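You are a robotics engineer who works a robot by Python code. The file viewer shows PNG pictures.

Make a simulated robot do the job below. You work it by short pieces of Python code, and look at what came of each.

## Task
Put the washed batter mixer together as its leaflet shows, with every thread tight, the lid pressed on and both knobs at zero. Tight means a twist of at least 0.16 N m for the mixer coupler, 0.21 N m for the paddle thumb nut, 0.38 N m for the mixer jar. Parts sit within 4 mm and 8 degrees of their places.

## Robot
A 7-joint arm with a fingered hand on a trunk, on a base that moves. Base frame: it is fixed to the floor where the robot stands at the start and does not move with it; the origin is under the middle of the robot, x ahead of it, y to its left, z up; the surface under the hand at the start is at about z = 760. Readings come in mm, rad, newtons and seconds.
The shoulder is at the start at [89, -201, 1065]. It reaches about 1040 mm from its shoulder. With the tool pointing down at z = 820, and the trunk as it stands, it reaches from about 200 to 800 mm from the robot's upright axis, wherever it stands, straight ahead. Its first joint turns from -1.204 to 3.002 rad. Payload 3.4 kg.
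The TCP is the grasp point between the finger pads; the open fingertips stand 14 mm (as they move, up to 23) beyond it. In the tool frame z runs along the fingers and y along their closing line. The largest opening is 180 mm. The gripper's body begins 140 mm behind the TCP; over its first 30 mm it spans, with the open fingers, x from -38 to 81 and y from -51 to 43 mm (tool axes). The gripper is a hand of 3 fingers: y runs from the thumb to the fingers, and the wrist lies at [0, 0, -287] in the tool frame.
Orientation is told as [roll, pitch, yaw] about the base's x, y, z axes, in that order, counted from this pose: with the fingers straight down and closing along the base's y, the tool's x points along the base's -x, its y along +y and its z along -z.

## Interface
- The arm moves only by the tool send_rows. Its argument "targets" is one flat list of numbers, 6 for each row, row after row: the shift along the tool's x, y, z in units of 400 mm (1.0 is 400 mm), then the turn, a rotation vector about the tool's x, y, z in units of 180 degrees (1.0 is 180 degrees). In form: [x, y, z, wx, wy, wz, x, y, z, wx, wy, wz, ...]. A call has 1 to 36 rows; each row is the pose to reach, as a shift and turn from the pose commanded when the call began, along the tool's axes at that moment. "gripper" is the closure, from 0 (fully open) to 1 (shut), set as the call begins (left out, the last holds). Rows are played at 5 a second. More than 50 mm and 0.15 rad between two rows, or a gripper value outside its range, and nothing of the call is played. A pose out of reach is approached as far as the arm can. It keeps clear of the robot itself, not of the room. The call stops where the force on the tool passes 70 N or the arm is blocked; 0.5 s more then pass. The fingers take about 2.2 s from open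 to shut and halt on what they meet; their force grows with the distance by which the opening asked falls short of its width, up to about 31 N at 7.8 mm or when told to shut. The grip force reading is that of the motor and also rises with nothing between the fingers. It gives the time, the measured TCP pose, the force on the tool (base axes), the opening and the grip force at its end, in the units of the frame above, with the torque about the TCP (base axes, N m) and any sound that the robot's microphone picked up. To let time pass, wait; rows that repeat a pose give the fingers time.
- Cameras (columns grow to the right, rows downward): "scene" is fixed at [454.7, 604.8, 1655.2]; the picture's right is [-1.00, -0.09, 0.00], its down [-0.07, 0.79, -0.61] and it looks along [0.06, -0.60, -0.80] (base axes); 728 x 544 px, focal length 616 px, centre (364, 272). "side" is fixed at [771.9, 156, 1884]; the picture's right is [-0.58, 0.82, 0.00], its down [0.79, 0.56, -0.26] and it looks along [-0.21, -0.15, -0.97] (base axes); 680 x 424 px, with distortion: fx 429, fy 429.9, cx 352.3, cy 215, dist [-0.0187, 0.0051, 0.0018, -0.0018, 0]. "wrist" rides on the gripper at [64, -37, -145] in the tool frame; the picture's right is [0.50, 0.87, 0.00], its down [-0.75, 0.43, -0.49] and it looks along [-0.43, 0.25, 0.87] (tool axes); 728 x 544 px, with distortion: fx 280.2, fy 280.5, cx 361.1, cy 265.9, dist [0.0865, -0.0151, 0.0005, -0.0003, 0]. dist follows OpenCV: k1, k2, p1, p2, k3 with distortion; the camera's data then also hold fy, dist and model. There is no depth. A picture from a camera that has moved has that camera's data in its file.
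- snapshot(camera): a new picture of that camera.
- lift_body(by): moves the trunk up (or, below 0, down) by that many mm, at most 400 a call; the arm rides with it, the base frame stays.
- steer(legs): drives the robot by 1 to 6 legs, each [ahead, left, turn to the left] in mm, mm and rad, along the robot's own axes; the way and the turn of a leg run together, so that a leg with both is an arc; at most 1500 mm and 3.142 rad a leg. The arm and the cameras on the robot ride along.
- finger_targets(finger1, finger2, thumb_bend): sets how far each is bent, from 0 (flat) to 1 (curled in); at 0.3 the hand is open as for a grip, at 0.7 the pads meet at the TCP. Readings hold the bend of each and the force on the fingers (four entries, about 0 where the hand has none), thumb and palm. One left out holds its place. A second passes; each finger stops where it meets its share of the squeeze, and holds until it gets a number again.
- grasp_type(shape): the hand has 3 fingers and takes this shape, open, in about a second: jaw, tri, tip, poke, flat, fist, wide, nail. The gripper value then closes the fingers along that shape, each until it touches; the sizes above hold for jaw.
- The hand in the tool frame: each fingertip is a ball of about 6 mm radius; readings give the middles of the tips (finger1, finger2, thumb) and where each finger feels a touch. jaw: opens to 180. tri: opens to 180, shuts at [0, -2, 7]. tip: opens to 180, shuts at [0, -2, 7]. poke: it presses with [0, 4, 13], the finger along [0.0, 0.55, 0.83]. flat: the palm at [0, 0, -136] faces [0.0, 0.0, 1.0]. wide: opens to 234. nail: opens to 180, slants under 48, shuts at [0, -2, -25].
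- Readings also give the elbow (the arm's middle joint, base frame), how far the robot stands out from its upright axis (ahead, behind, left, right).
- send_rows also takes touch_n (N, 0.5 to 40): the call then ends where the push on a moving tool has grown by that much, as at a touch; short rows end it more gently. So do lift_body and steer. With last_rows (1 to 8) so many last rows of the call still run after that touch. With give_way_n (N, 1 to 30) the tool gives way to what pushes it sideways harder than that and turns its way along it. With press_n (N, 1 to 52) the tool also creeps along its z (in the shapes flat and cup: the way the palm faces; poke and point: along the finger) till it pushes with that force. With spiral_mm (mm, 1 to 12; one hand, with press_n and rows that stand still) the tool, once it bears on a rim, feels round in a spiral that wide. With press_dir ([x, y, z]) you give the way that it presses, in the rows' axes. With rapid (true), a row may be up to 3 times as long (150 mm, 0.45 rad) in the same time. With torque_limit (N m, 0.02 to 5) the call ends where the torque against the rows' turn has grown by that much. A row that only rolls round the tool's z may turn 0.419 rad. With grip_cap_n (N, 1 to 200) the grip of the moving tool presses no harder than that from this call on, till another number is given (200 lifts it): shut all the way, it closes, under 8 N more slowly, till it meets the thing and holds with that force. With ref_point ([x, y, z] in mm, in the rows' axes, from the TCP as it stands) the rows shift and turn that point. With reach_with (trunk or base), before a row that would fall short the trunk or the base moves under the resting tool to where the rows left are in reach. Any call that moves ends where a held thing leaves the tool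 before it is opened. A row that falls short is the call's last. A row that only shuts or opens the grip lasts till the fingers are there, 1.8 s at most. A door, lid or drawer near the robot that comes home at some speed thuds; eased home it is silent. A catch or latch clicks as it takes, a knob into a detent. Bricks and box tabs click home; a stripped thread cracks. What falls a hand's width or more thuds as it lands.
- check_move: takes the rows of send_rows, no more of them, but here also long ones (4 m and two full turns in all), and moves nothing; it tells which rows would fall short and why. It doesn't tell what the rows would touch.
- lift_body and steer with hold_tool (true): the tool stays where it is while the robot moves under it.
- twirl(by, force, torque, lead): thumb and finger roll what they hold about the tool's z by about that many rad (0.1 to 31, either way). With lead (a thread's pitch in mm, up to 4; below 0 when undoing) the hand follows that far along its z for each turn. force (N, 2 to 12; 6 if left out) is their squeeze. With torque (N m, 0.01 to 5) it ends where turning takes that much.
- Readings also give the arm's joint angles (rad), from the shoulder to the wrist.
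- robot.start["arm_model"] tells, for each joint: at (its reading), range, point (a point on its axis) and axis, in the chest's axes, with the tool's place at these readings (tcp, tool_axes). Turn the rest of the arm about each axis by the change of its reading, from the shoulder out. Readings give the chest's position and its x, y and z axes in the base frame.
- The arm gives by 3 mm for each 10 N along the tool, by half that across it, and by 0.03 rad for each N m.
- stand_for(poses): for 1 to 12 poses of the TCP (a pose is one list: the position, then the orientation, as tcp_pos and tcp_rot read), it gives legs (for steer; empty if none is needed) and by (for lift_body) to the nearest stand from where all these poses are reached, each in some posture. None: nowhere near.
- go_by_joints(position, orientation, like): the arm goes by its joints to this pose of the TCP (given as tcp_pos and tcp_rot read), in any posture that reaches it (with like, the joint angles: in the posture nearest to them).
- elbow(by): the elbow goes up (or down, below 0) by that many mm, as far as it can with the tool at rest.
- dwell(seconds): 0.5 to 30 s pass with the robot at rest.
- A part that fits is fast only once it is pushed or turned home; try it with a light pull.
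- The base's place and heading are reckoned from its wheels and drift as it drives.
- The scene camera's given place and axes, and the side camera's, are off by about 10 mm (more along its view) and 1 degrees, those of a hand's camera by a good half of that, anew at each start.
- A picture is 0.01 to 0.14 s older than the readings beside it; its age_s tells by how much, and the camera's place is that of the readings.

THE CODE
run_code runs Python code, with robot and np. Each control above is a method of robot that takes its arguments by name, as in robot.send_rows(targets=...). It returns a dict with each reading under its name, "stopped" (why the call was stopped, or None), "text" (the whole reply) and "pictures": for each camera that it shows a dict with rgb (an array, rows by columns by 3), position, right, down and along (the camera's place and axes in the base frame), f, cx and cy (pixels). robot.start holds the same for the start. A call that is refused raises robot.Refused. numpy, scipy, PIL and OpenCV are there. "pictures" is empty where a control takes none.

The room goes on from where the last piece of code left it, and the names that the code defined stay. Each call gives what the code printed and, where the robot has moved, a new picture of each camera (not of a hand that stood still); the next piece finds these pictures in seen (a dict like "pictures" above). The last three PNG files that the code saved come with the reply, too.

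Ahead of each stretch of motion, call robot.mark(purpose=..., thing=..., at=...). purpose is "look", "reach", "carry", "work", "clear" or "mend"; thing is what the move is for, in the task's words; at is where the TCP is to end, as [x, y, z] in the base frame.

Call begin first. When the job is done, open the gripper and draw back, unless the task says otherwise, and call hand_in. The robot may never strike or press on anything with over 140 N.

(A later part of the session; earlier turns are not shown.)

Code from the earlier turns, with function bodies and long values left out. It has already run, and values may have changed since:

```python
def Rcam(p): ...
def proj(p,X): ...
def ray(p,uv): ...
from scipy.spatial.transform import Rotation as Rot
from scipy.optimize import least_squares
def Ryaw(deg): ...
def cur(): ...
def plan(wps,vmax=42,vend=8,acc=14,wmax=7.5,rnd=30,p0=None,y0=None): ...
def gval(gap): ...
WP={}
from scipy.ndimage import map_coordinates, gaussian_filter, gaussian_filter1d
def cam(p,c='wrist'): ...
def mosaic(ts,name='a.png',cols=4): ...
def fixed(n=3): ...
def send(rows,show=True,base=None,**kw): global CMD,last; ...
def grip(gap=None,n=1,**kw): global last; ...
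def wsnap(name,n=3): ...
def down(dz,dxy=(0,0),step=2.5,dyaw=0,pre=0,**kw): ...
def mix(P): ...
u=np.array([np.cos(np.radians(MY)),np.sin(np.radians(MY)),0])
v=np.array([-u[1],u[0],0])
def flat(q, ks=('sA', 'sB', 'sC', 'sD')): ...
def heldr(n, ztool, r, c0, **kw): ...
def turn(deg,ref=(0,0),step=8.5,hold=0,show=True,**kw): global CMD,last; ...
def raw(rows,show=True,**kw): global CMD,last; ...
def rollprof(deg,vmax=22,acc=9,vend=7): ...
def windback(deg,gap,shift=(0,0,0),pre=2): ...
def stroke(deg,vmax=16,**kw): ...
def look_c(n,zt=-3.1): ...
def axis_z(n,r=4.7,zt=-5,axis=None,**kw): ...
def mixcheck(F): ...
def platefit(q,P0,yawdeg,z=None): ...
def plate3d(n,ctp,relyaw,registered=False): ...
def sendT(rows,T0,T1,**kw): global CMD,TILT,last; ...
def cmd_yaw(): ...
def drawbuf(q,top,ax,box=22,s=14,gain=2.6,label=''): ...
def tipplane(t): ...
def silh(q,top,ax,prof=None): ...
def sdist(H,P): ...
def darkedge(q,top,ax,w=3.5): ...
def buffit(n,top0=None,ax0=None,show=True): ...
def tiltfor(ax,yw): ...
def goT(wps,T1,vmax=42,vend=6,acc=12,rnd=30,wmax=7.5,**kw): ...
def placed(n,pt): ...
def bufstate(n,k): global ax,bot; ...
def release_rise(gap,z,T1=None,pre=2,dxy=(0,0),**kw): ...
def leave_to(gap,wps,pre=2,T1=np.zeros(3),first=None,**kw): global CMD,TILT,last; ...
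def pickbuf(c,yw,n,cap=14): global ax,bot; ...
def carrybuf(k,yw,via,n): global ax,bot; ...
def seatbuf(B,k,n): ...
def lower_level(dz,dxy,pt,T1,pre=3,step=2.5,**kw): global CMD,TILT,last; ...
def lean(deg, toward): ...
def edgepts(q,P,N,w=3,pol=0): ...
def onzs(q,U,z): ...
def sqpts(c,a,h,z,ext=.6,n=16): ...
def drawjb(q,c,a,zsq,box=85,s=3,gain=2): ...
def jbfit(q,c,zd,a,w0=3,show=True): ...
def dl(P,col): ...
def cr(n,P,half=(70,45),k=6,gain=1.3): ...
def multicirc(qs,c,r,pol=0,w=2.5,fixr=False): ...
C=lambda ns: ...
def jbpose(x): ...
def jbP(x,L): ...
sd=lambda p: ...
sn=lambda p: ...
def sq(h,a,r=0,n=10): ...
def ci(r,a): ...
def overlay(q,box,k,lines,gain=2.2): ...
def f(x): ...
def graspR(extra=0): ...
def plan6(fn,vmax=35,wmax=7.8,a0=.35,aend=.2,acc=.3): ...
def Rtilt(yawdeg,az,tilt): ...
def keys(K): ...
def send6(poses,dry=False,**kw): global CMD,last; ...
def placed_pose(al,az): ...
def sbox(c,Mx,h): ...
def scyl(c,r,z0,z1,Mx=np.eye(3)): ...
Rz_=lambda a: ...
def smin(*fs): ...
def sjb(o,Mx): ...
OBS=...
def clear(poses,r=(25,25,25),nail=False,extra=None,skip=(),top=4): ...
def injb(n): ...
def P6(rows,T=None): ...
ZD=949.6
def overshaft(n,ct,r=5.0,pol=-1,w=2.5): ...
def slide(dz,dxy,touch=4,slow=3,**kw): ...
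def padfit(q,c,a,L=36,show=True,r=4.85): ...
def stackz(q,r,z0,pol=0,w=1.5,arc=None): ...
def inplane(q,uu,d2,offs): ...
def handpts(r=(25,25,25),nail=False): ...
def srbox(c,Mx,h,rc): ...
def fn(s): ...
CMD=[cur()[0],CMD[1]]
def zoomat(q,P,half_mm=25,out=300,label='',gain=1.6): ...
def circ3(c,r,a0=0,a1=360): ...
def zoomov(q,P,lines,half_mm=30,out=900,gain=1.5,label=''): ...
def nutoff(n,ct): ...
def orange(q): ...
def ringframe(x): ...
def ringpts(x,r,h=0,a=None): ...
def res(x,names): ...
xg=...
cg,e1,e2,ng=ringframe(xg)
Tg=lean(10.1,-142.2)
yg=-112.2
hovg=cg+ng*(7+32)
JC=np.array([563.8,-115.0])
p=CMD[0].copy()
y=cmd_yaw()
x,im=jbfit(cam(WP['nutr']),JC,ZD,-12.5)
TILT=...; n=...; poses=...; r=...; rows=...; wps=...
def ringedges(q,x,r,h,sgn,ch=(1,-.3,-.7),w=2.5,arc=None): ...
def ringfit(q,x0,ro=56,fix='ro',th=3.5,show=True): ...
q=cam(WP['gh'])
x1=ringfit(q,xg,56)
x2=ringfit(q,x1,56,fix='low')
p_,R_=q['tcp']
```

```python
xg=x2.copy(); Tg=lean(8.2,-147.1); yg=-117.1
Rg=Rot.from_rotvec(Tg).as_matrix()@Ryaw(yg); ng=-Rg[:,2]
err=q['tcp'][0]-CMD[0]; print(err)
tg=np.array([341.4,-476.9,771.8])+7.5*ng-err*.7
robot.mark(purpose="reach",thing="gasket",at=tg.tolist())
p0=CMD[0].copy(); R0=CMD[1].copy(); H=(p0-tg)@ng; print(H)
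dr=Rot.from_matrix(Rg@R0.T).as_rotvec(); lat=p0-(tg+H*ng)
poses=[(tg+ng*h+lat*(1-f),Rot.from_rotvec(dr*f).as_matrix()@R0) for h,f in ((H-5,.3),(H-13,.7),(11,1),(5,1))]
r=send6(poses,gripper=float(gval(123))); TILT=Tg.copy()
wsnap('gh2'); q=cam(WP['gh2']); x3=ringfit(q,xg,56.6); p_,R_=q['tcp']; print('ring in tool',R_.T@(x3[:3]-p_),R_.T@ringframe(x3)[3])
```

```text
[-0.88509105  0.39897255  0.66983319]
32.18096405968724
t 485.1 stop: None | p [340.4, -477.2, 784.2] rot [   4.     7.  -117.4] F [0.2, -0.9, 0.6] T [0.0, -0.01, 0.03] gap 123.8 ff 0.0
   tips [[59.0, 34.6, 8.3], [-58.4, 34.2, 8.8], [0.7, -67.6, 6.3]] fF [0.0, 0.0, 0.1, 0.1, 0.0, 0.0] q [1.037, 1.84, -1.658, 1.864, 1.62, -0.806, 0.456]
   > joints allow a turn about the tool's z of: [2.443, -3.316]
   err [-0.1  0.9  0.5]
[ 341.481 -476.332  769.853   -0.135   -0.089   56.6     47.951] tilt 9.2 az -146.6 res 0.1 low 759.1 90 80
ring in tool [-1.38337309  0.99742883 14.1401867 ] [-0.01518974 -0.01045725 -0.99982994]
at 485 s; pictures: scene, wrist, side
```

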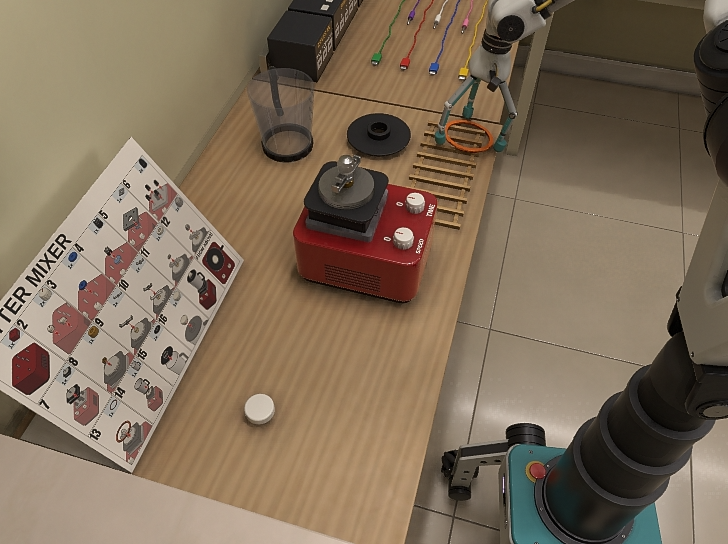

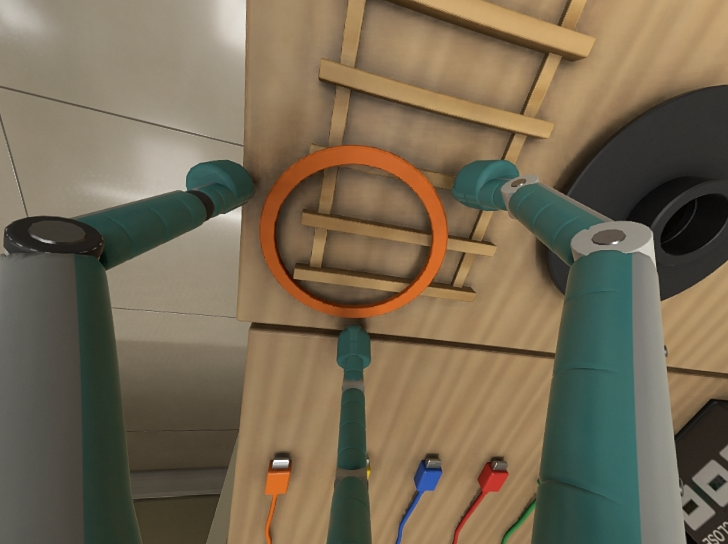

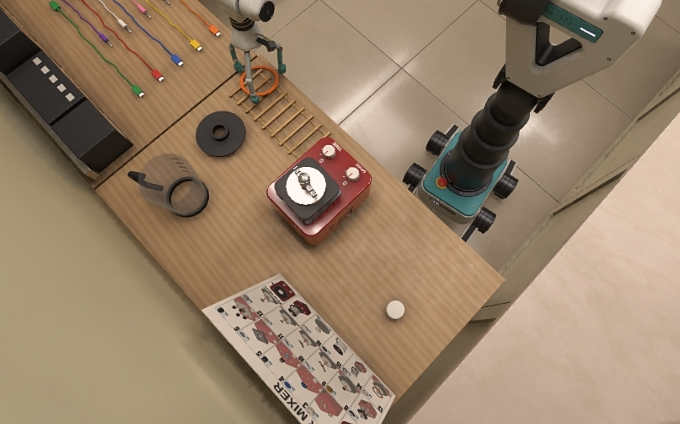

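```python
p0=CMD[0].copy(); R0=CMD[1].copy()
poses=[(p0+R0@np.array([-1.5*f,.2*f,h]),R0) for h,f in ((2,.6),(4,1),(5.3,1),(6.6,1))]
r=send6(poses,touch_n=2)
r=grip(None,grip_cap_n=6)
wsnap('gg'); q=cam(WP['gg']); x3=ringfit(q,xg,56.6); p_,R_=q['tcp']; print('ring in tool',R_.T@(x3[:3]-p_),R_.T@ringframe(x3)[3])
```

```text
t 486.4 stop: None | p [339.0, -479.8, 779.9] rot [   4.     6.9 -117.4] F [-0.9, 0.6, 0.9] T [-0.11, 0.01, 0.01] gap 123.5 ff 0.0
   tips [[59.0, 34.6, 8.3], [-58.5, 33.7, 8.2], [0.7, -67.6, 6.3]] fF [0.1, 1.8, 0.0, 0.0, 0.1, 0.1] q [1.03, 1.829, -1.667, 1.85, 1.62, -0.792, 0.452]
   > touch: [-, [-63.0, 30.9, 13.9], -]
   > joints allow a turn about the tool's z of: [2.443, -3.316]
   err [-1.8 -0.7  2.9]
t 487.6 stop: None | p [339.4, -479.0, 778.6] rot [   4.     6.9 -117.4] F [-0.7, -0.4, 0.6] T [-0.03, 0.02, -0.02] gap 107.1 ff 6.4
   tips [[54.1, 32.3, 6.7], [-52.8, 31.5, 7.2], [0.2, -59.0, 7.2]] fF [5.3, 4.8, 0.0, 0.0, 5.4, 0.0] q [1.03, 1.829, -1.667, 1.848, 1.621, -0.791, 0.45]
   > mean force: [0.18, -0.33, 1.13]
   > touch: [[50.5, 30.5, 7.0], [-50.0, 29.2, 7.9], [0.3, -54.6, 7.5]]
   > joints allow a turn about the tool's z of: [2.443, -3.316]
[ 342.304 -478.41   770.456   -0.135   -0.086   56.6     47.957] tilt 9.1 az -147.4 res 0.09 low 759.8 90 78
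ring in tool [1.18795471 1.87493498 8.10186374] [-0.0173886  -0.00882007 -0.9998099 ]
at 488 s; pictures: scene, wrist, side
```

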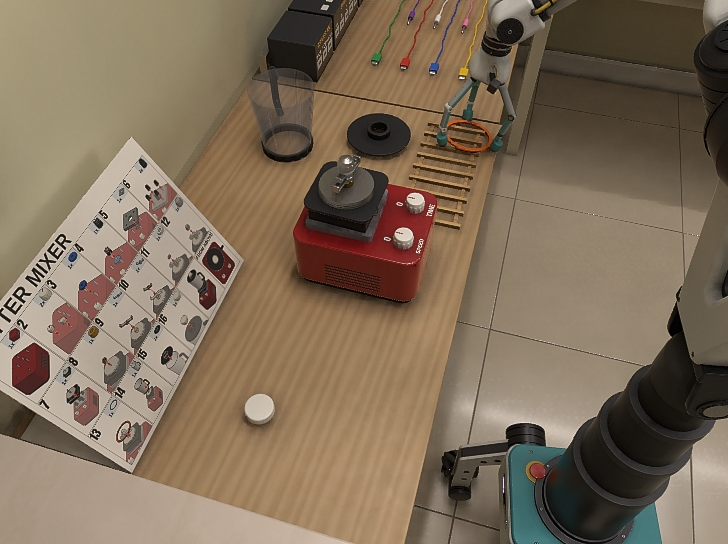

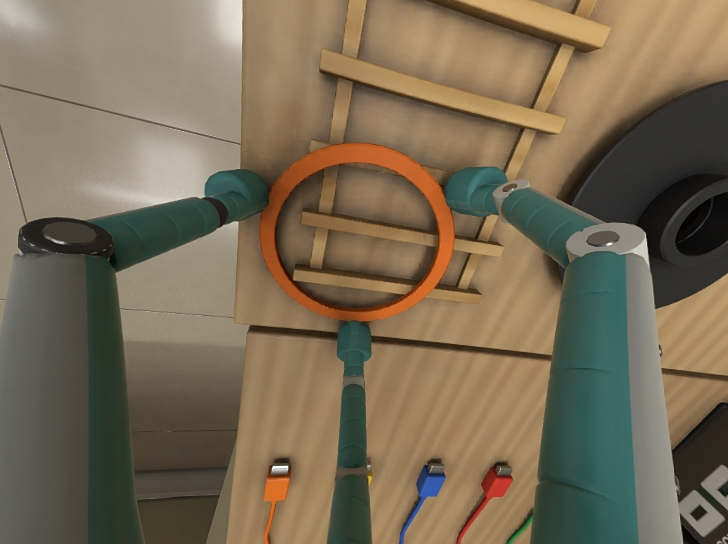

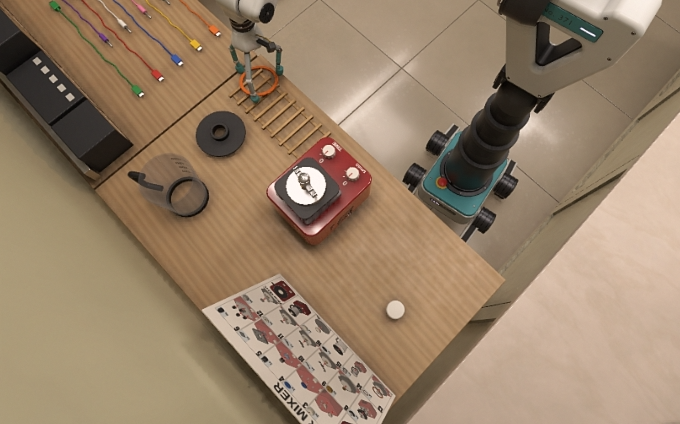

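```python
robot.mark(purpose="carry",thing="gasket",at=(cur()[0]+ng*36).tolist())
p0=CMD[0].copy(); R0=CMD[1].copy()
r=send6([(p0+ng*h,R0) for h in (3,9,18,29,38)])
wsnap('gl'); q=cam(WP['gl']); p_,R_=q['tcp']
def ringheld(q,ct,nt):
    p_,R_=q['tcp']; n=R_@nt; x=ringfit(q,np.r_[p_+R_@ct,n[0]/n[2],n[1]/n[2]],56.6); ct=R_.T@(x[:3]-p_); nt=R_.T@ringframe(x)[3]; print('ring in tool',np.round(ct,2),np.round(nt,3)); return x,ct,nt
x3,ctg,ntg=ringheld(q,np.array([1.2,1.9,8.1]),np.array([-.017,-.009,-1]))
```

```text
t 489.1 stop: None | p [332.7, -480.9, 815.2] rot [   4.     7.  -117.4] F [1.1, -0.2, -0.1] T [0.01, -0.01, 0.0] gap 106.8 ff 6.1
   tips [[54.1, 32.3, 6.7], [-53.0, 30.1, 6.5], [0.2, -59.0, 7.2]] fF [5.5, 4.7, 0.0, 0.0, 5.7, 0.1] q [1.114, 1.89, -1.665, 1.894, 1.627, -0.881, 0.436]
   > touch: [[50.0, 29.8, 6.9], [-48.3, 28.6, 7.3], [0.6, -55.2, 7.3]]
   > joints allow a turn about the tool's z of: [2.618, -3.316]
   err [-3.6  1.1  0.6]
[ 334.776 -480.179  806.728   -0.131   -0.083   56.6     47.728] tilt 8.8 az -147.6 res 0.09 low 796.3 88 61
ring in tool [1.42 1.85 8.32] [-0.012 -0.009 -1.   ]
at 489 s; pictures: scene, wrist, side
```

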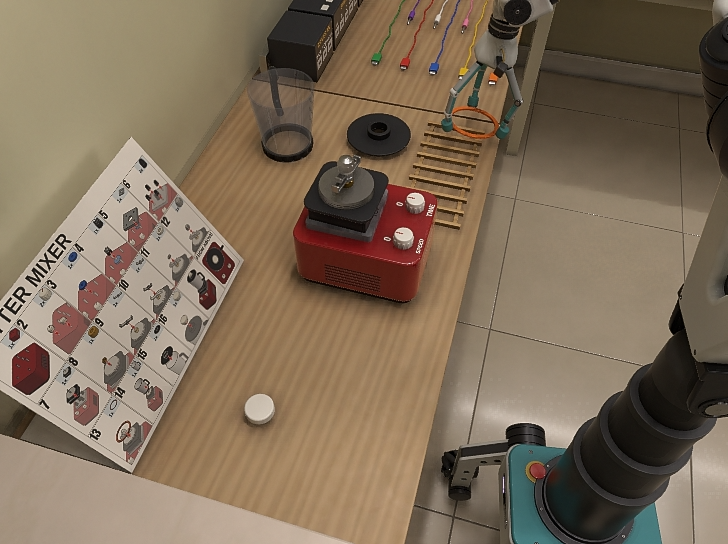

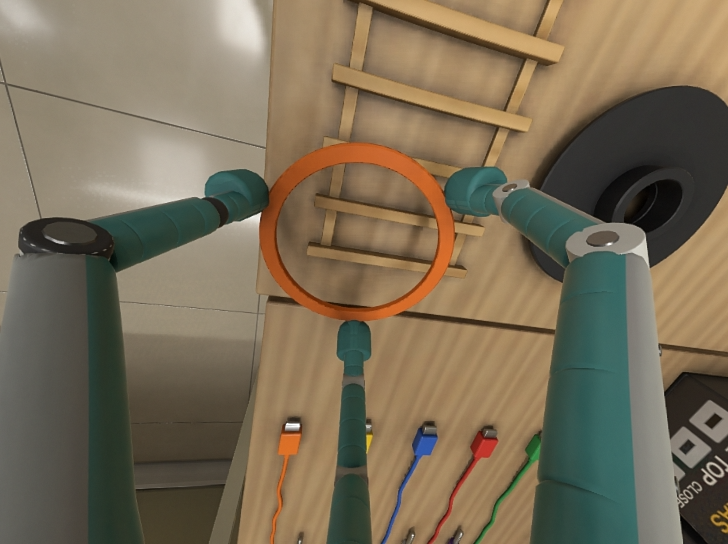

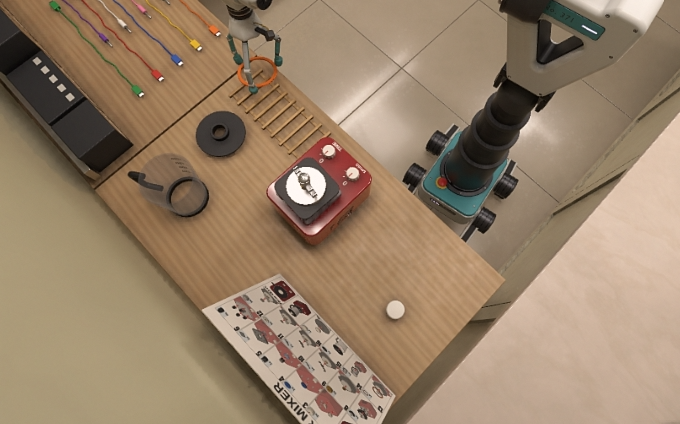

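```python
F=fixed(8); J=np.array([738,-412,850.])
L=[]
for n in WP:
    q=cam(WP[n]); Xc=Rcam(q)@(J-q['position'])
    if Xc[2]<50: continue
    c=proj(q,J)[0]
    if 60<c[0]<670 and 60<c[1]<490 and abs(Xc[0]/Xc[2])<1.2 and abs(Xc[1]/Xc[2])<.9: L.append((np.linalg.norm(Xc),n))
L.sort(); print([(round(a),b) for a,b in L][:60])
T=[zoomat(F['scene'],J,140,640,label='scene',gain=1.3),zoomat(F['side'],J,140,640,label='side',gain=1.1)]+[zoomat(cam(WP[n]),J,140,640,label=n,gain=1.5) for n in ('w_rel','w_on2','nut13','nutr')]
mosaic(T,cols=3)
```

```text
[(285, 'jbg'), (292, 'jbh'), (456, 'b1d'), (458, 'w45'), (458, 'w45b'), (463, 'spd'), (464, 'b1s'), (470, 'psd'), (475, 'w_on2'), (476, 'w_on'), (478, 'pld'), (478, 'w_hov2'), (484, 'w_hov'), (484, 'pss2'), (485, 'nut11'), (487, 'pss'), (491, 'sps2'), (494, 'sps'), (495, 'pls2'), (497, 'pls'), (497, 'psr'), (503, 'w13'), (503, 'w14'), (505, 'nut13'), (506, 'w_rel'), (509, 'plr'), (509, 'w12'), (510, 'nut12'), (517, 'w15'), (529, 'nutr'), (542, 'w9'), (551, 'w8'), (553, 'w7'), (578, 'w6')]
at 489 s; pictures: a.png
```

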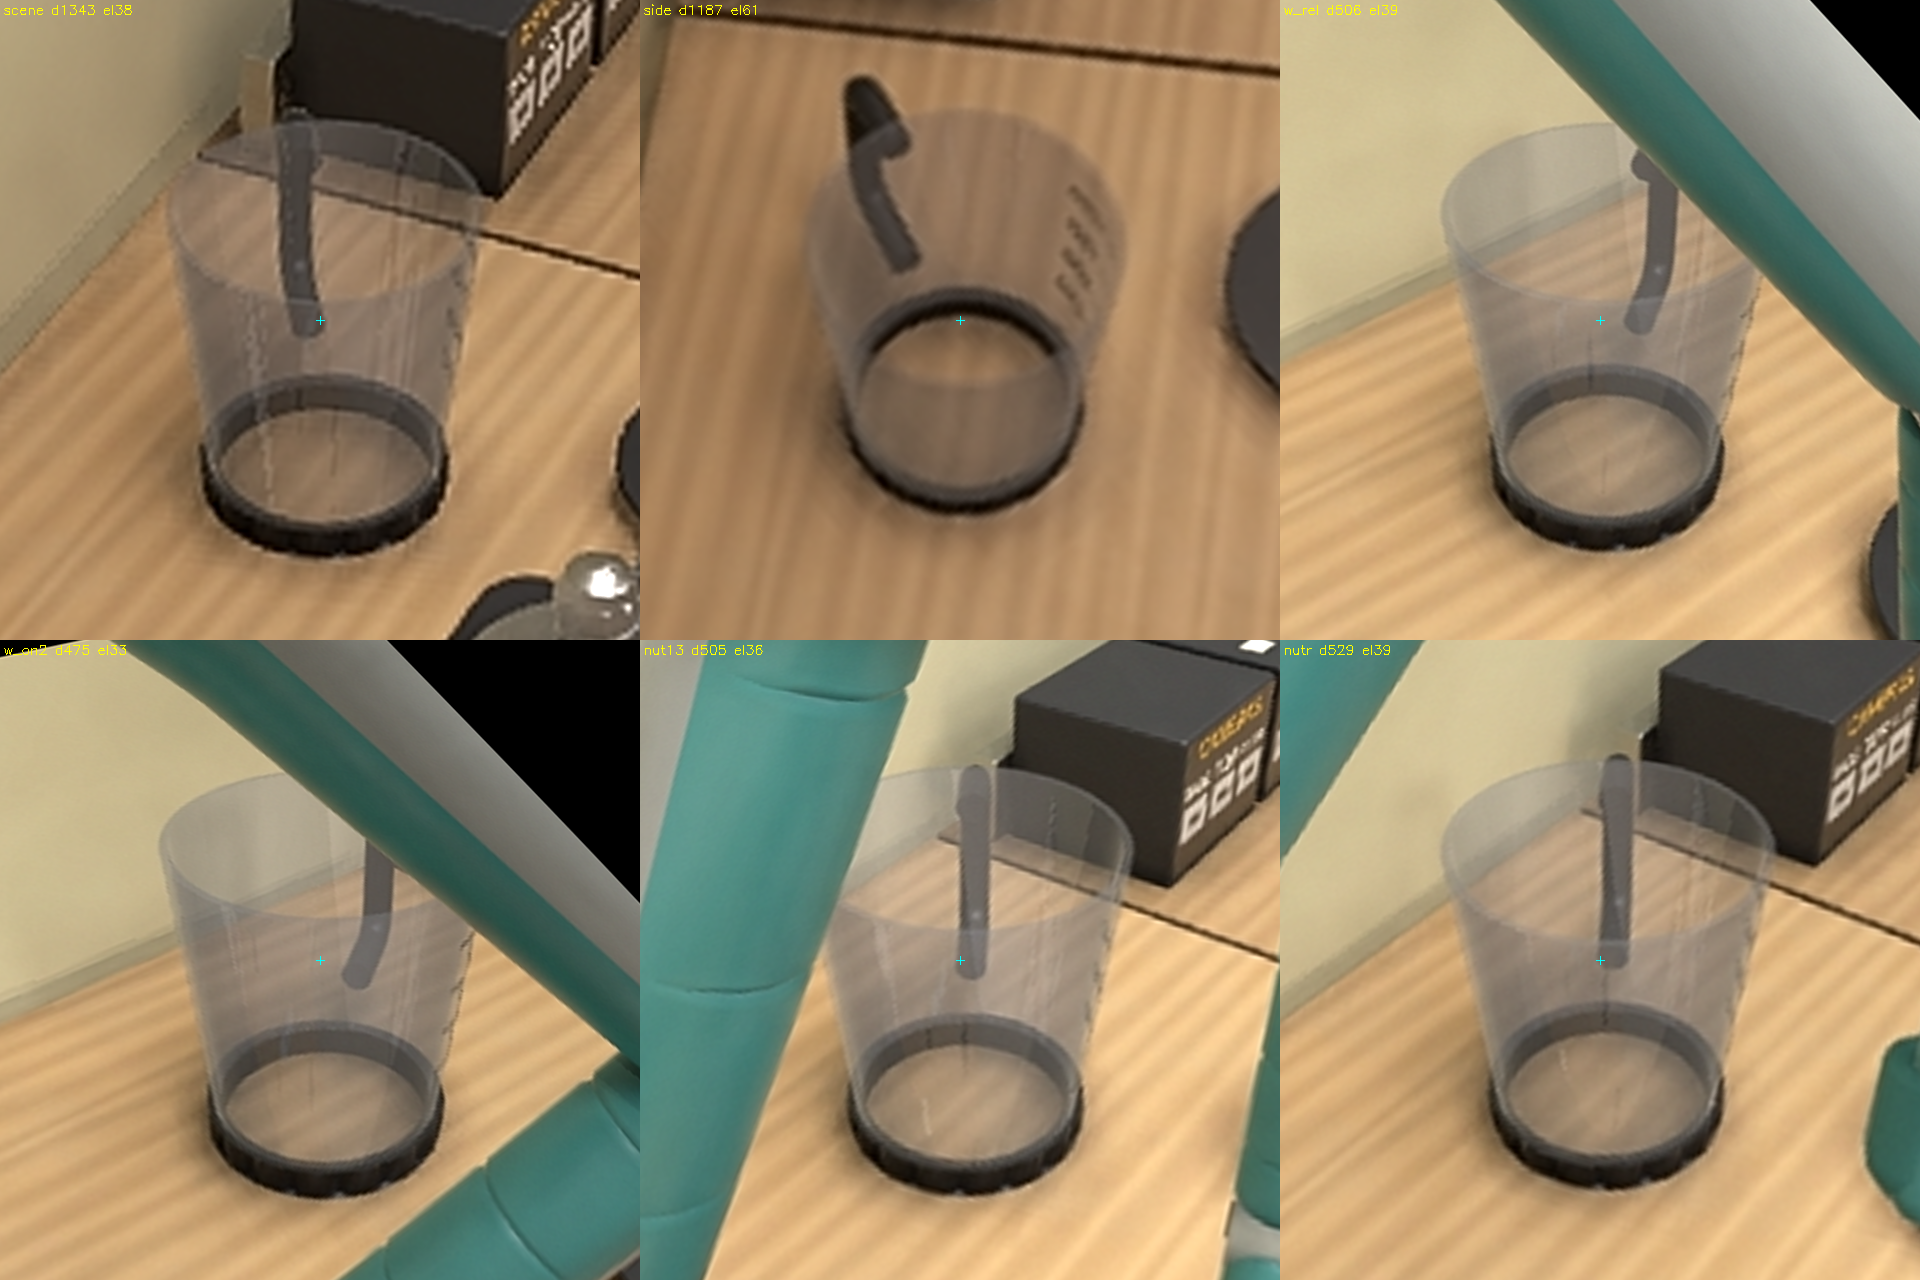

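```python
JC=np.array([563.6,-115.6]); yw=-45
def levelT(nt,y_):
    n=Ryaw(y_)@nt; n/=np.linalg.norm(n); ax=np.cross(n,[0,0,1.]); return ax/np.linalg.norm(ax)*np.arcsin(np.linalg.norm(ax))
T1=levelT(ntg,yw); R1=Rot.from_rotvec(T1).as_matrix()@Ryaw(yw); print(R1@ntg)
hov=np.r_[JC,949+2+8]-R1@ctg
wps=[((380,-410,960),-105),((480,-245,1044),-75),(np.r_[hov[:2],1044],yw),(hov,yw)]
rows=plan(wps,vmax=40,vend=4,acc=9,rnd=35,p0=CMD[0],y0=cmd_yaw()); n=len(rows); T0=TILT.copy()
poses=[(a_,Rot.from_rotvec(T0+(T1-T0)*min(1,(i+1)/(n-9))).as_matrix()@Ryaw(y_)) for i,(a_,y_) in enumerate(rows)]
ringx=np.array([[52*np.cos(a)+1.4,52*np.sin(a)+1.8,8.3,4.3] for a in np.radians(np.arange(0,360,10))])
for ps_ in poses: print(np.round(ps_[0]),end=' '); clear([ps_],r=(62,)*3,extra=ringx,skip=('table','jb'),top=2)
send6(poses,dry=True)
```

```text
[0. 0. 1.]
[ 337. -481.  817.] clearance [('lid', (83.2, 0, 0)), ('mixer', (258.0, 0, 112))]
[ 338. -479.  822.] clearance [('lid', (81.8, 0, 0)), ('mixer', (255.4, 0, 111))]
[ 340. -475.  829.] clearance [('lid', (80.7, 0, 0)), ('mixer', (251.7, 0, 111))]
[ 343. -470.  838.] clearance [('lid', (80.9, 0, 0)), ('mixer', (246.7, 0, 110))]
[ 346. -465.  848.] clearance [('lid', (83.2, 0, 0)), ('mixer', (241.3, 0, 109))]
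[ 349. -460.  859.] clearance [('lid', (87.1, 0, 0)), ('mixer', (236.0, 0, 108))]
[ 353. -455.  869.] clearance [('lid', (92.5, 0, 0)), ('mixer', (226.9, 0, 54))]
[ 356. -450.  879.] clearance [('lid', (99.1, 0, 0)), ('mixer', (214.5, 0, 54))]
[ 359. -445.  890.] clearance [('lid', (106.7, 0, 0)), ('mixer', (204.2, 0, 54))]
[ 362. -440.  900.] clearance [('lid', (115.1, 0, 0)), ('mixer', (196.2, 0, 54))]
[ 365. -435.  910.] clearance [('lid', (124.1, 0, 0)), ('mixer', (190.1, 0, 44))]
[ 368. -430.  921.] clearance [('lid', (131.8, 0, 112)), ('mixer', (185.5, 0, 44))]
[ 371. -424.  931.] clearance [('lid', (139.5, 0, 111)), ('mixer', (182.8, 0, 44))]
[ 375. -418.  942.] clearance [('lid', (148.3, 0, 111)), ('mixer', (180.5, 0, 44))]
[ 383. -405.  958.] clearance [('lid', (160.7, 0, 110)), ('mixer', (175.2, 0, 44))]
[ 401. -376.  977.] clearance [('mixer', (155.3, 0, 44)), ('stack', (171.9, 0, 54))]
[ 420. -345.  993.] clearance [('mixer', (136.6, 0, 44)), ('stack', (142.7, 0, 54))]
[ 438. -314. 1009.] clearance [('stack', (119.1, 0, 44)), ('mixer', (125.7, 0, 40))]
[ 457. -282. 1025.] clearance [('stack', (89.3, 0, 44)), ('mixer', (123.5, 0, 40))]
[ 477. -251. 1039.] clearance [('stack', (67.1, 0, 44)), ('mixer', (125.4, 0, 40))]
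[ 497. -217. 1044.] clearance [('stack', (48.8, 0, 40)), ('mixer', (127.9, 0, 40))]
[ 518. -185. 1044.] clearance [('stack', (27.1, 0, 107)), ('mixer', (128.3, 0, 99))]
[ 538. -153. 1044.] clearance [('stack', (22.1, 0, 109)), ('mixer', (130.0, 0, 97))]
[ 557. -121. 1035.] clearance [('stack', (28.9, 0, 109)), ('mixer', (121.1, 0, 0))]
[ 562. -114. 1006.] clearance [('stack', (9.7, 0, 77)), ('mixer', (92.5, 0, 0))]
[ 562. -114.  984.] clearance [('stack', (5.1, 0, 108)), ('mixer', (70.6, 0, 0))]
[ 562. -114.  971.] clearance [('stack', (5.1, 0, 108)), ('mixer', (57.8, 0, 0))]
[ 562. -114.  967.] clearance [('stack', (5.1, 0, 108)), ('mixer', (53.8, 0, 0))]
28 every row is in reach
fingertips at the last pose, as now bent (base frame): [[624.0, -130.0, 960.0], [521.0, -160.0, 961.0], [545.0, -59.0, 961.0]]
at 489 s; pictures: scene, wrist, side
```

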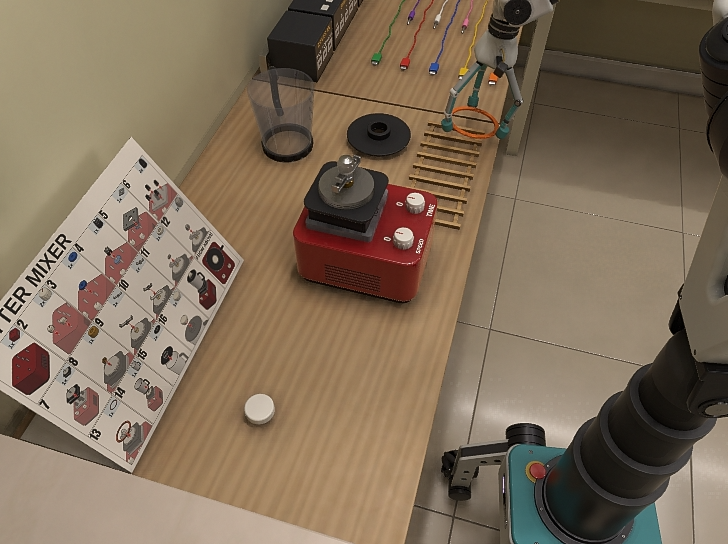

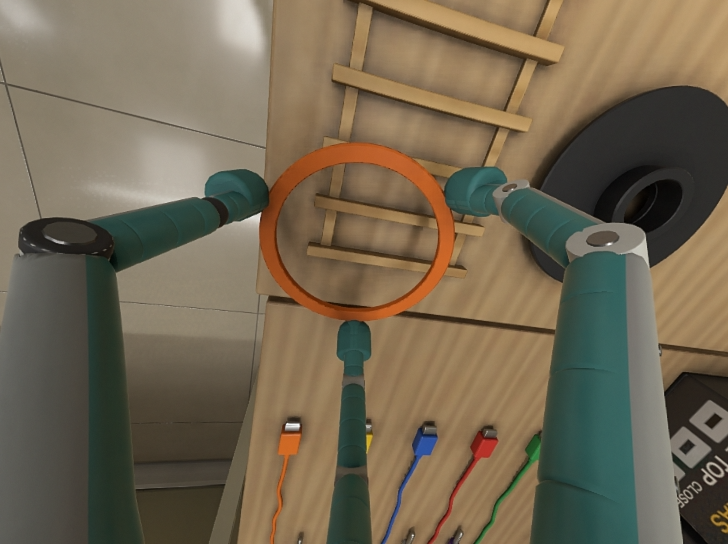

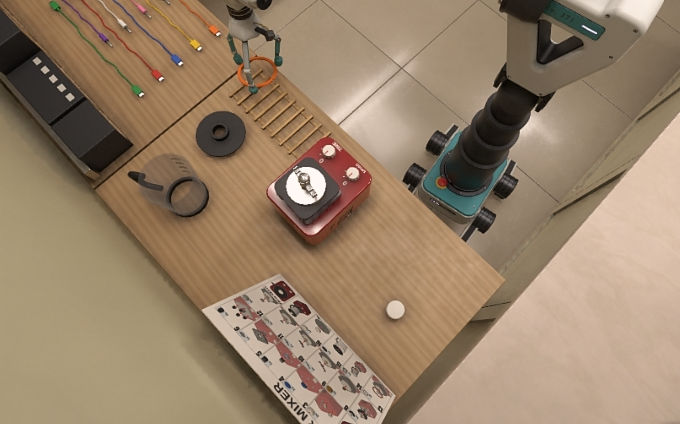

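```python
print(cmd_yaw(),TILT,[round(y_,1) for _,y_ in rows])
```

```text
-0.25560794413865384 [ 0.0777375  -0.12016388  0.        ] [-1.9, -5.3, -10.3, -17.0, -24.5, -31.9, -39.4, -46.8, -54.3, -61.7, -69.1, -76.6, -84.0, -91.5, -98.9, -98.8, -93.1, -87.5, -81.8, -75.8, -68.7, -61.2, -53.8, -46.6, -45.0, -45.0, -45.0, -45.0]
at 489 s; pictures: none, as the robot has not moved
```

```python
R0=np.diag([-1.,1,-1]); print(cmd_yaw(),np.round(cur()[1]-CMD[1],3),u,v)
T1=levelT(ntg,yw); R1=Rot.from_rotvec(T1).as_matrix()@Ryaw(yw); print(R1@ntg,np.degrees(T1))
hov=np.r_[JC,949+2+38]-R1@ctg
wps=[((380,-410,960),-105),((480,-245,1044),-75),(np.r_[hov[:2],1044],yw),(hov,yw)]
rows=plan(wps,vmax=40,vend=4,acc=9,rnd=35,p0=CMD[0],y0=cmd_yaw()); n=len(rows); T0=TILT.copy()
poses=[(a_,Rot.from_rotvec(T0+(T1-T0)*min(1,(i+1)/(n-7))).as_matrix()@Ryaw(y_)) for i,(a_,y_) in enumerate(rows)]
for ps_,rw in zip(poses,rows): print(np.round(ps_[0]),round(rw[1]),end=' '); clear([ps_],r=(62,)*3,extra=ringx,skip=('table','jb'),top=2)
send6(poses,dry=True)
```

```text
-117.1 [[ 0.009 -0.004 -0.001]
 [-0.004 -0.008 -0.001]
 [-0.001 -0.002 -0.   ]] [ 0.98497874 -0.17267564  0.        ] [0.17267564 0.98497874 0.        ]
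[0. 0. 1.] [-0.82376317 -0.13226144  0.        ]
[ 338. -478.  822.] -116 clearance [('lid', (80.6, 0, 4)), ('mixer', (249.3, 0, 14))]
[ 343. -471.  837.] -115 clearance [('lid', (82.8, 0, 83)), ('mixer', (240.5, 0, 14))]
[ 350. -460.  859.] -113 clearance [('lid', (90.2, 0, 84)), ('mixer', (229.4, 0, 14))]
[ 358. -445.  888.] -111 clearance [('lid', (107.4, 0, 85)), ('mixer', (215.8, 0, 4))]
[ 368. -429.  921.] -108 clearance [('lid', (132.3, 0, 86)), ('mixer', (200.4, 0, 4))]
[ 380. -410.  952.] -105 clearance [('lid', (158.4, 0, 87)), ('mixer', (187.3, 0, 4))]
[ 396. -384.  973.] -100 clearance [('mixer', (167.9, 0, 4)), ('lid', (177.2, 0, 89))]
[ 414. -354.  988.] -95 clearance [('mixer', (147.8, 0, 0)), ('stack', (163.3, 0, 14))]
[ 432. -324. 1004.] -89 clearance [('stack', (131.1, 0, 4)), ('mixer', (134.3, 0, 0))]
[ 450. -295. 1019.] -84 clearance [('stack', (101.2, 0, 4)), ('mixer', (130.1, 0, 0))]
[ 468. -265. 1034.] -79 clearance [('stack', (77.3, 0, 4)), ('mixer', (129.1, 0, 0))]
[ 487. -234. 1043.] -72 clearance [('stack', (57.4, 0, 0)), ('mixer', (129.3, 0, 112))]
[ 507. -203. 1044.] -65 clearance [('stack', (40.3, 0, 83)), ('mixer', (127.7, 0, 111))]
[ 527. -173. 1044.] -58 clearance [('stack', (22.8, 0, 83)), ('mixer', (127.8, 0, 110))]
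[ 547. -143. 1044.] -51 clearance [('stack', (23.4, 0, 84)), ('mixer', (130.1, 0, 108))]
[ 561. -121. 1033.] -46 clearance [('stack', (32.1, 0, 84)), ('mixer', (119.8, 0, 0))]
[ 563. -118. 1013.] -45 clearance [('stack', (15.4, 0, 81)), ('mixer', (99.8, 0, 0))]
[ 563. -118. 1001.] -45 clearance [('stack', (6.3, 0, 82)), ('mixer', (87.4, 0, 0))]
[ 563. -118.  997.] -45 clearance [('stack', (5.1, 0, 83)), ('mixer', (83.7, 0, 0))]
19 every row is in reach
fingertips at the last pose, as now bent (base frame): [[549.0, -58.0, 990.0], [623.0, -136.0, 991.0], [522.0, -160.0, 991.0]]
at 489 s; pictures: scene, wrist, side
```

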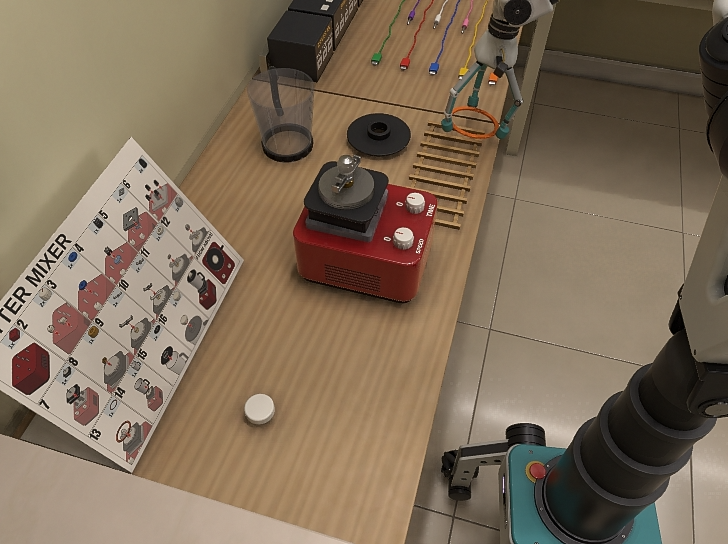

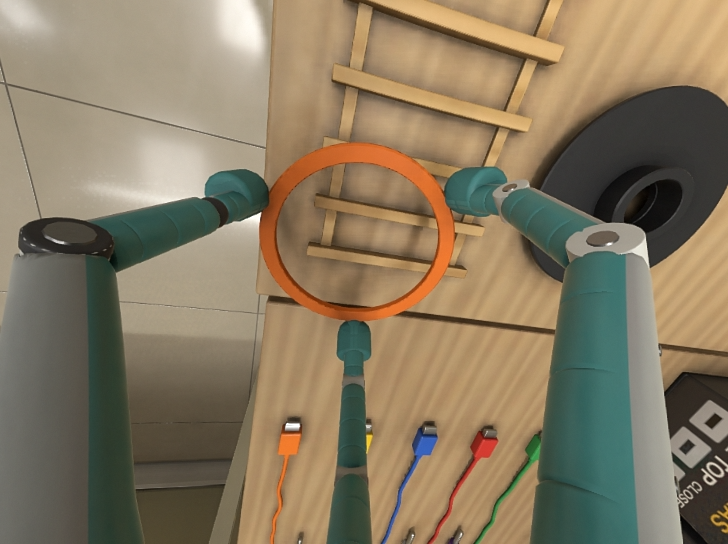

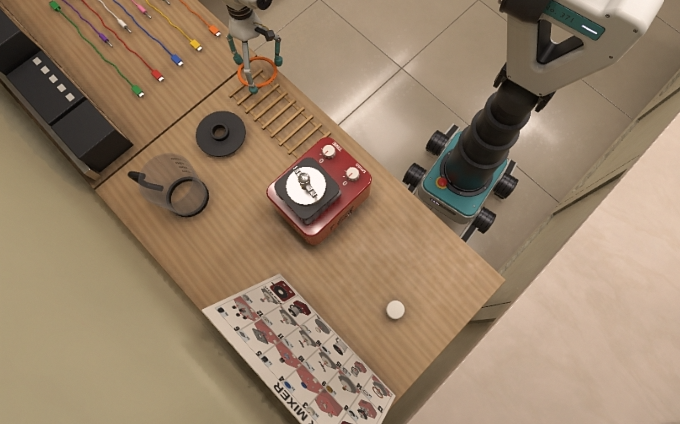

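```python
robot.mark(purpose="carry",thing="gasket",at=hov.tolist())
r=send6(poses); TILT=T1.copy()
def gasketoff(n):
    global ctg,ntg
    wsnap(n); q=cam(WP[n]); x,ctg,ntg=ringheld(q,ctg,ntg)
    xj,im=jbfit(q,JC,ZD,-12.5); off=x[:3]-xj[:3]; print('ring - disc',np.round(off,2)); return off,im
off,im=gasketoff('gs'); mosaic([im])
```

```text
t 494.1 stop: None | p [564.8, -116.5, 1000.0] rot [ -0.3  -0.9 -45.7] F [1.4, -0.3, -0.4] T [-0.01, 0.01, 0.04] gap 106.7 ff 6.5
   tips [[53.3, 32.0, 7.4], [-53.0, 30.1, 6.5], [0.2, -59.0, 7.2]] fF [5.5, 4.5, 0.0, 0.0, 5.2, 0.0] q [1.283, 1.063, -1.112, 2.1, 1.511, -1.813, 0.222]
   > touch: [[50.1, 29.9, 6.9], [-48.6, 28.8, 7.9], [-0.3, -54.2, 7.3]]
   > joints allow a turn about the tool's z of: [2.793, -3.142]
   err [1.5 1.3 2.6]
[ 566.709 -115.624  989.114    0.013   -0.005   56.6     47.821] tilt 0.8 az -19.6 res 0.1 low 986.6 73 48
ring in tool [1.3  2.09 8.6 ] [-0.026 -0.    -1.   ]
jar base [ 564.91 -115.55  948.55  -12.73] res 0.1 44 87
ring - disc [ 1.8  -0.07 40.57]
at 494 s; pictures: scene, wrist, side, a.png
```

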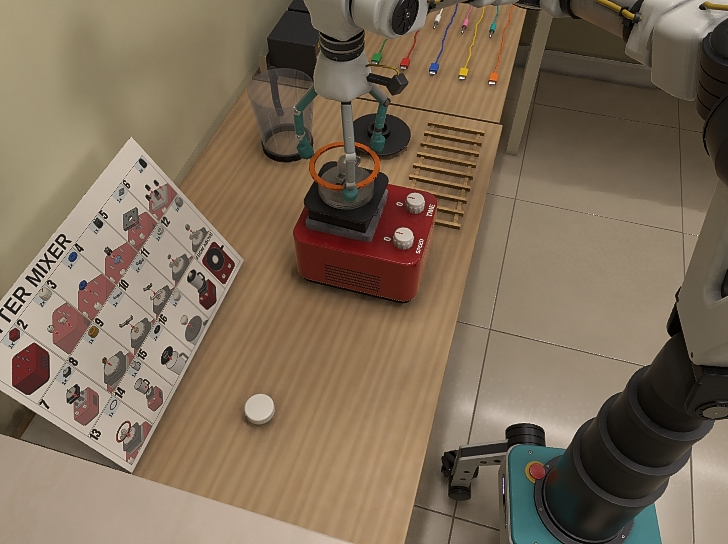

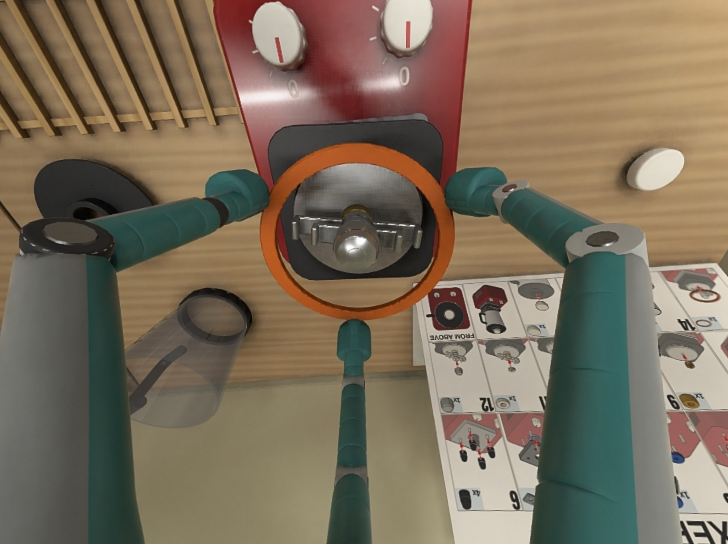

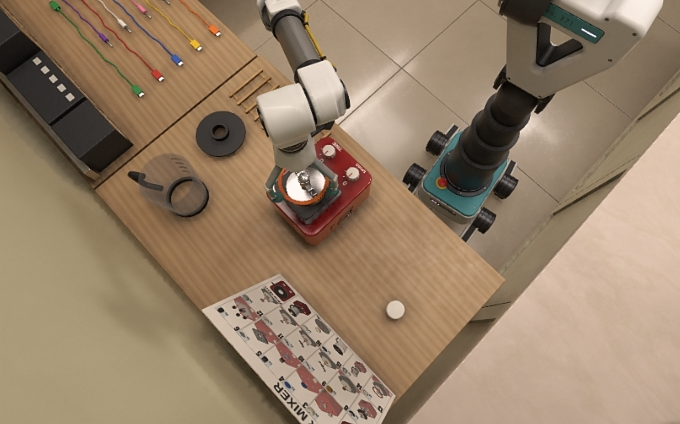

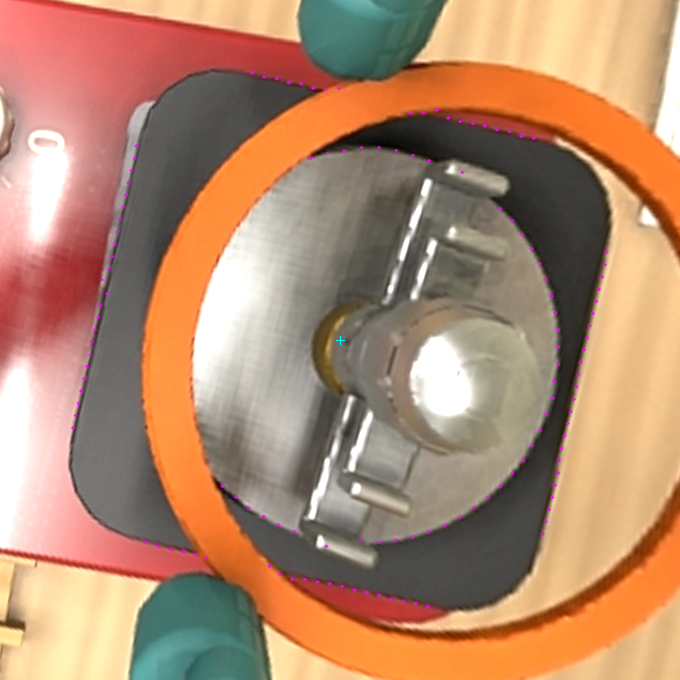

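```python
robot.mark(purpose="carry",thing="gasket",at=(cur()[0]+[-1.8,0,-43]).tolist())
p0=CMD[0].copy(); y=cmd_yaw()
r=send([(p0+[-1.8*f,0.07*f,-z],y) for f,z in ((.6,4),(1,12),(1,22),(1,30),(1,34))])
off,im=gasketoff('gs2'); mosaic([im])
```

```text
t 495.4 stop: None | p [561.2, -119.6, 963.3] rot [ -0.4  -0.7 -45.7] F [-0.4, 0.6, -0.7] T [-0.01, -0.04, 0.02] gap 106.7 ff 6.1
   tips [[53.3, 32.0, 7.4], [-53.0, 30.1, 6.5], [0.2, -59.0, 7.2]] fF [5.5, 4.4, 0.0, 0.1, 5.1, 0.0] q [1.218, 1.075, -1.138, 2.112, 1.45, -1.754, 0.215]
   > touch: [[49.2, 30.1, 6.8], [-49.6, 28.4, 7.7], [0.1, -54.7, 7.8]]
   > joints allow a turn about the tool's z of: [2.793, -3.142]
   err [-0.3 -1.9 -0.1]
[ 561.571 -115.922  955.627    0.015   -0.005   56.6     47.884] tilt 0.9 az -19.3 res 0.13 low 953.0 62 76
ring in tool [1.24 2.14 8.3 ] [-0.027 -0.001 -1.   ]
jar base [ 563.   -114.8   949.95  -12.79] res 0.1 57 45
ring - disc [-1.43 -1.13  5.68]
at 495 s; pictures: scene, wrist, side, a.png
```

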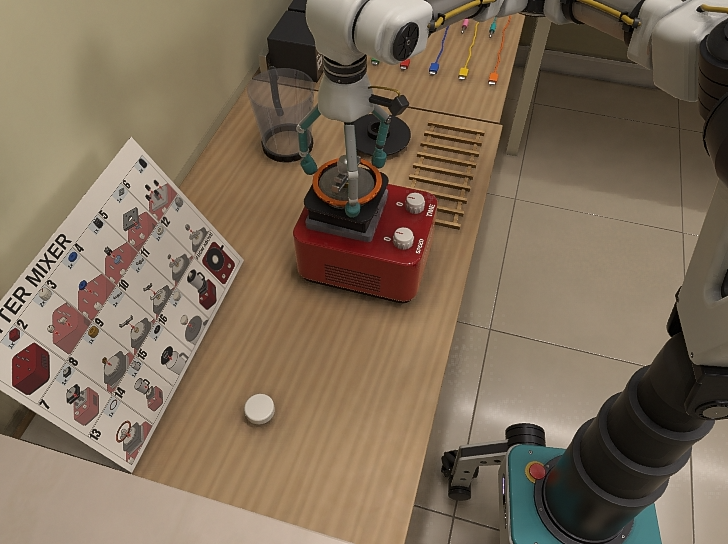

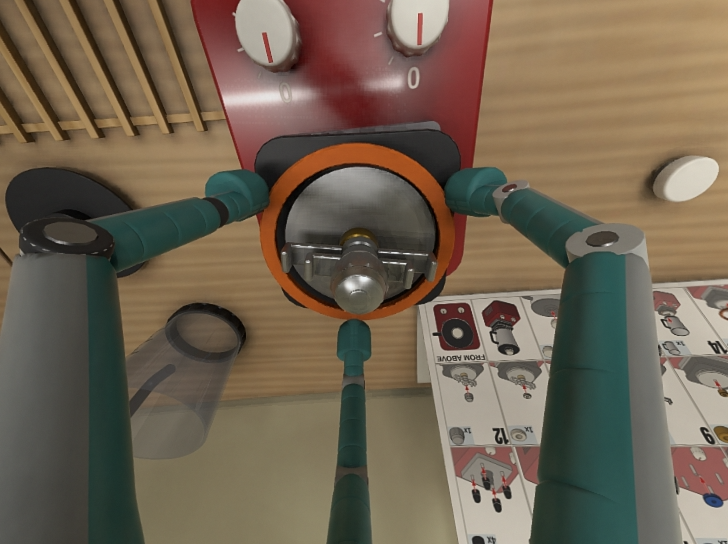

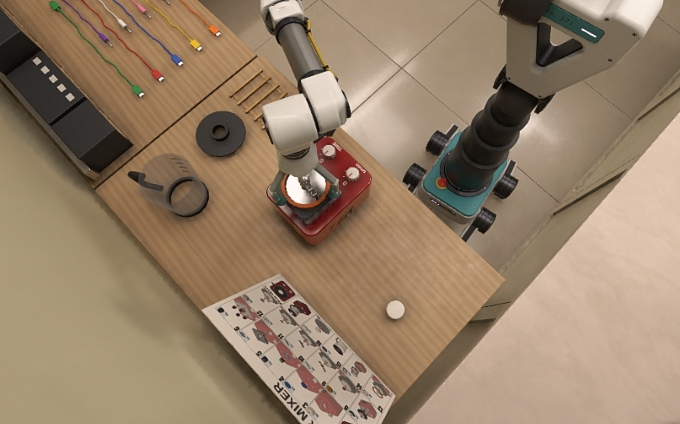

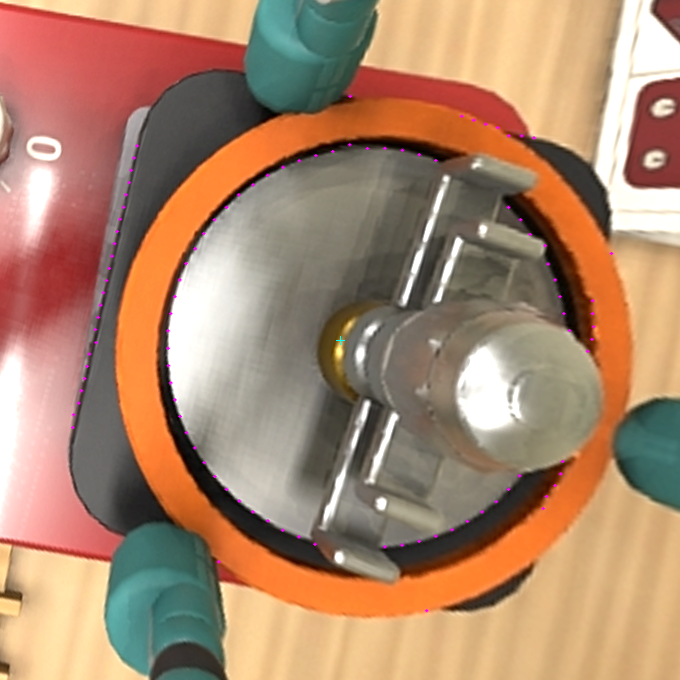

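```python
r=down(17,dxy=(1.25,1.0),step=2.2,pre=1,touch_n=2.5)
off,im=gasketoff('gd'); mosaic([im])
```

```text
t 497.6 stop: stopped in row 8: the force on the tool changed by as much as was asked; the commanded pose now lies on the row's line, as far along as the tool got | p [563.7, -117.5, 952.3] rot [ -0.3  -0.5 -45.7] F [0.5, 0.8, -0.4] T [0.09, 0.02, -0.01] gap 107.4 ff 5.7
   tips [[54.4, 32.1, 6.9], [-51.5, 31.2, 7.6], [0.2, -59.0, 7.2]] fF [6.3, 3.9, 0.1, 0.1, 5.2, 0.1] q [1.199, 1.072, -1.147, 2.105, 1.428, -1.735, 0.209]
   > touch: [[51.1, 29.5, 7.5], [-48.1, 29.0, 9.7], [0.1, -54.5, 7.2]]
   > joints allow a turn about the tool's z of: [2.793, -3.142]
   > stopped in row 8: the force on the tool changed by as much as was asked; the commanded pose now lies on the row's line, as far along as the tool got
   err [ 1.  -0.8  5.9]
[ 562.354 -114.57   942.908    0.033   -0.016   56.6     47.893] tilt 2.1 az -26.5 res 0.1 low 939.1 60 55
ring in tool [1.59 1.98 8.48] [-0.046  0.007 -0.999]
jar base [ 562.7  -114.92  949.74  -12.84] res 0.1 39 72
ring - disc [-0.35  0.36 -6.83]
at 498 s; pictures: scene, wrist, side, a.png
```

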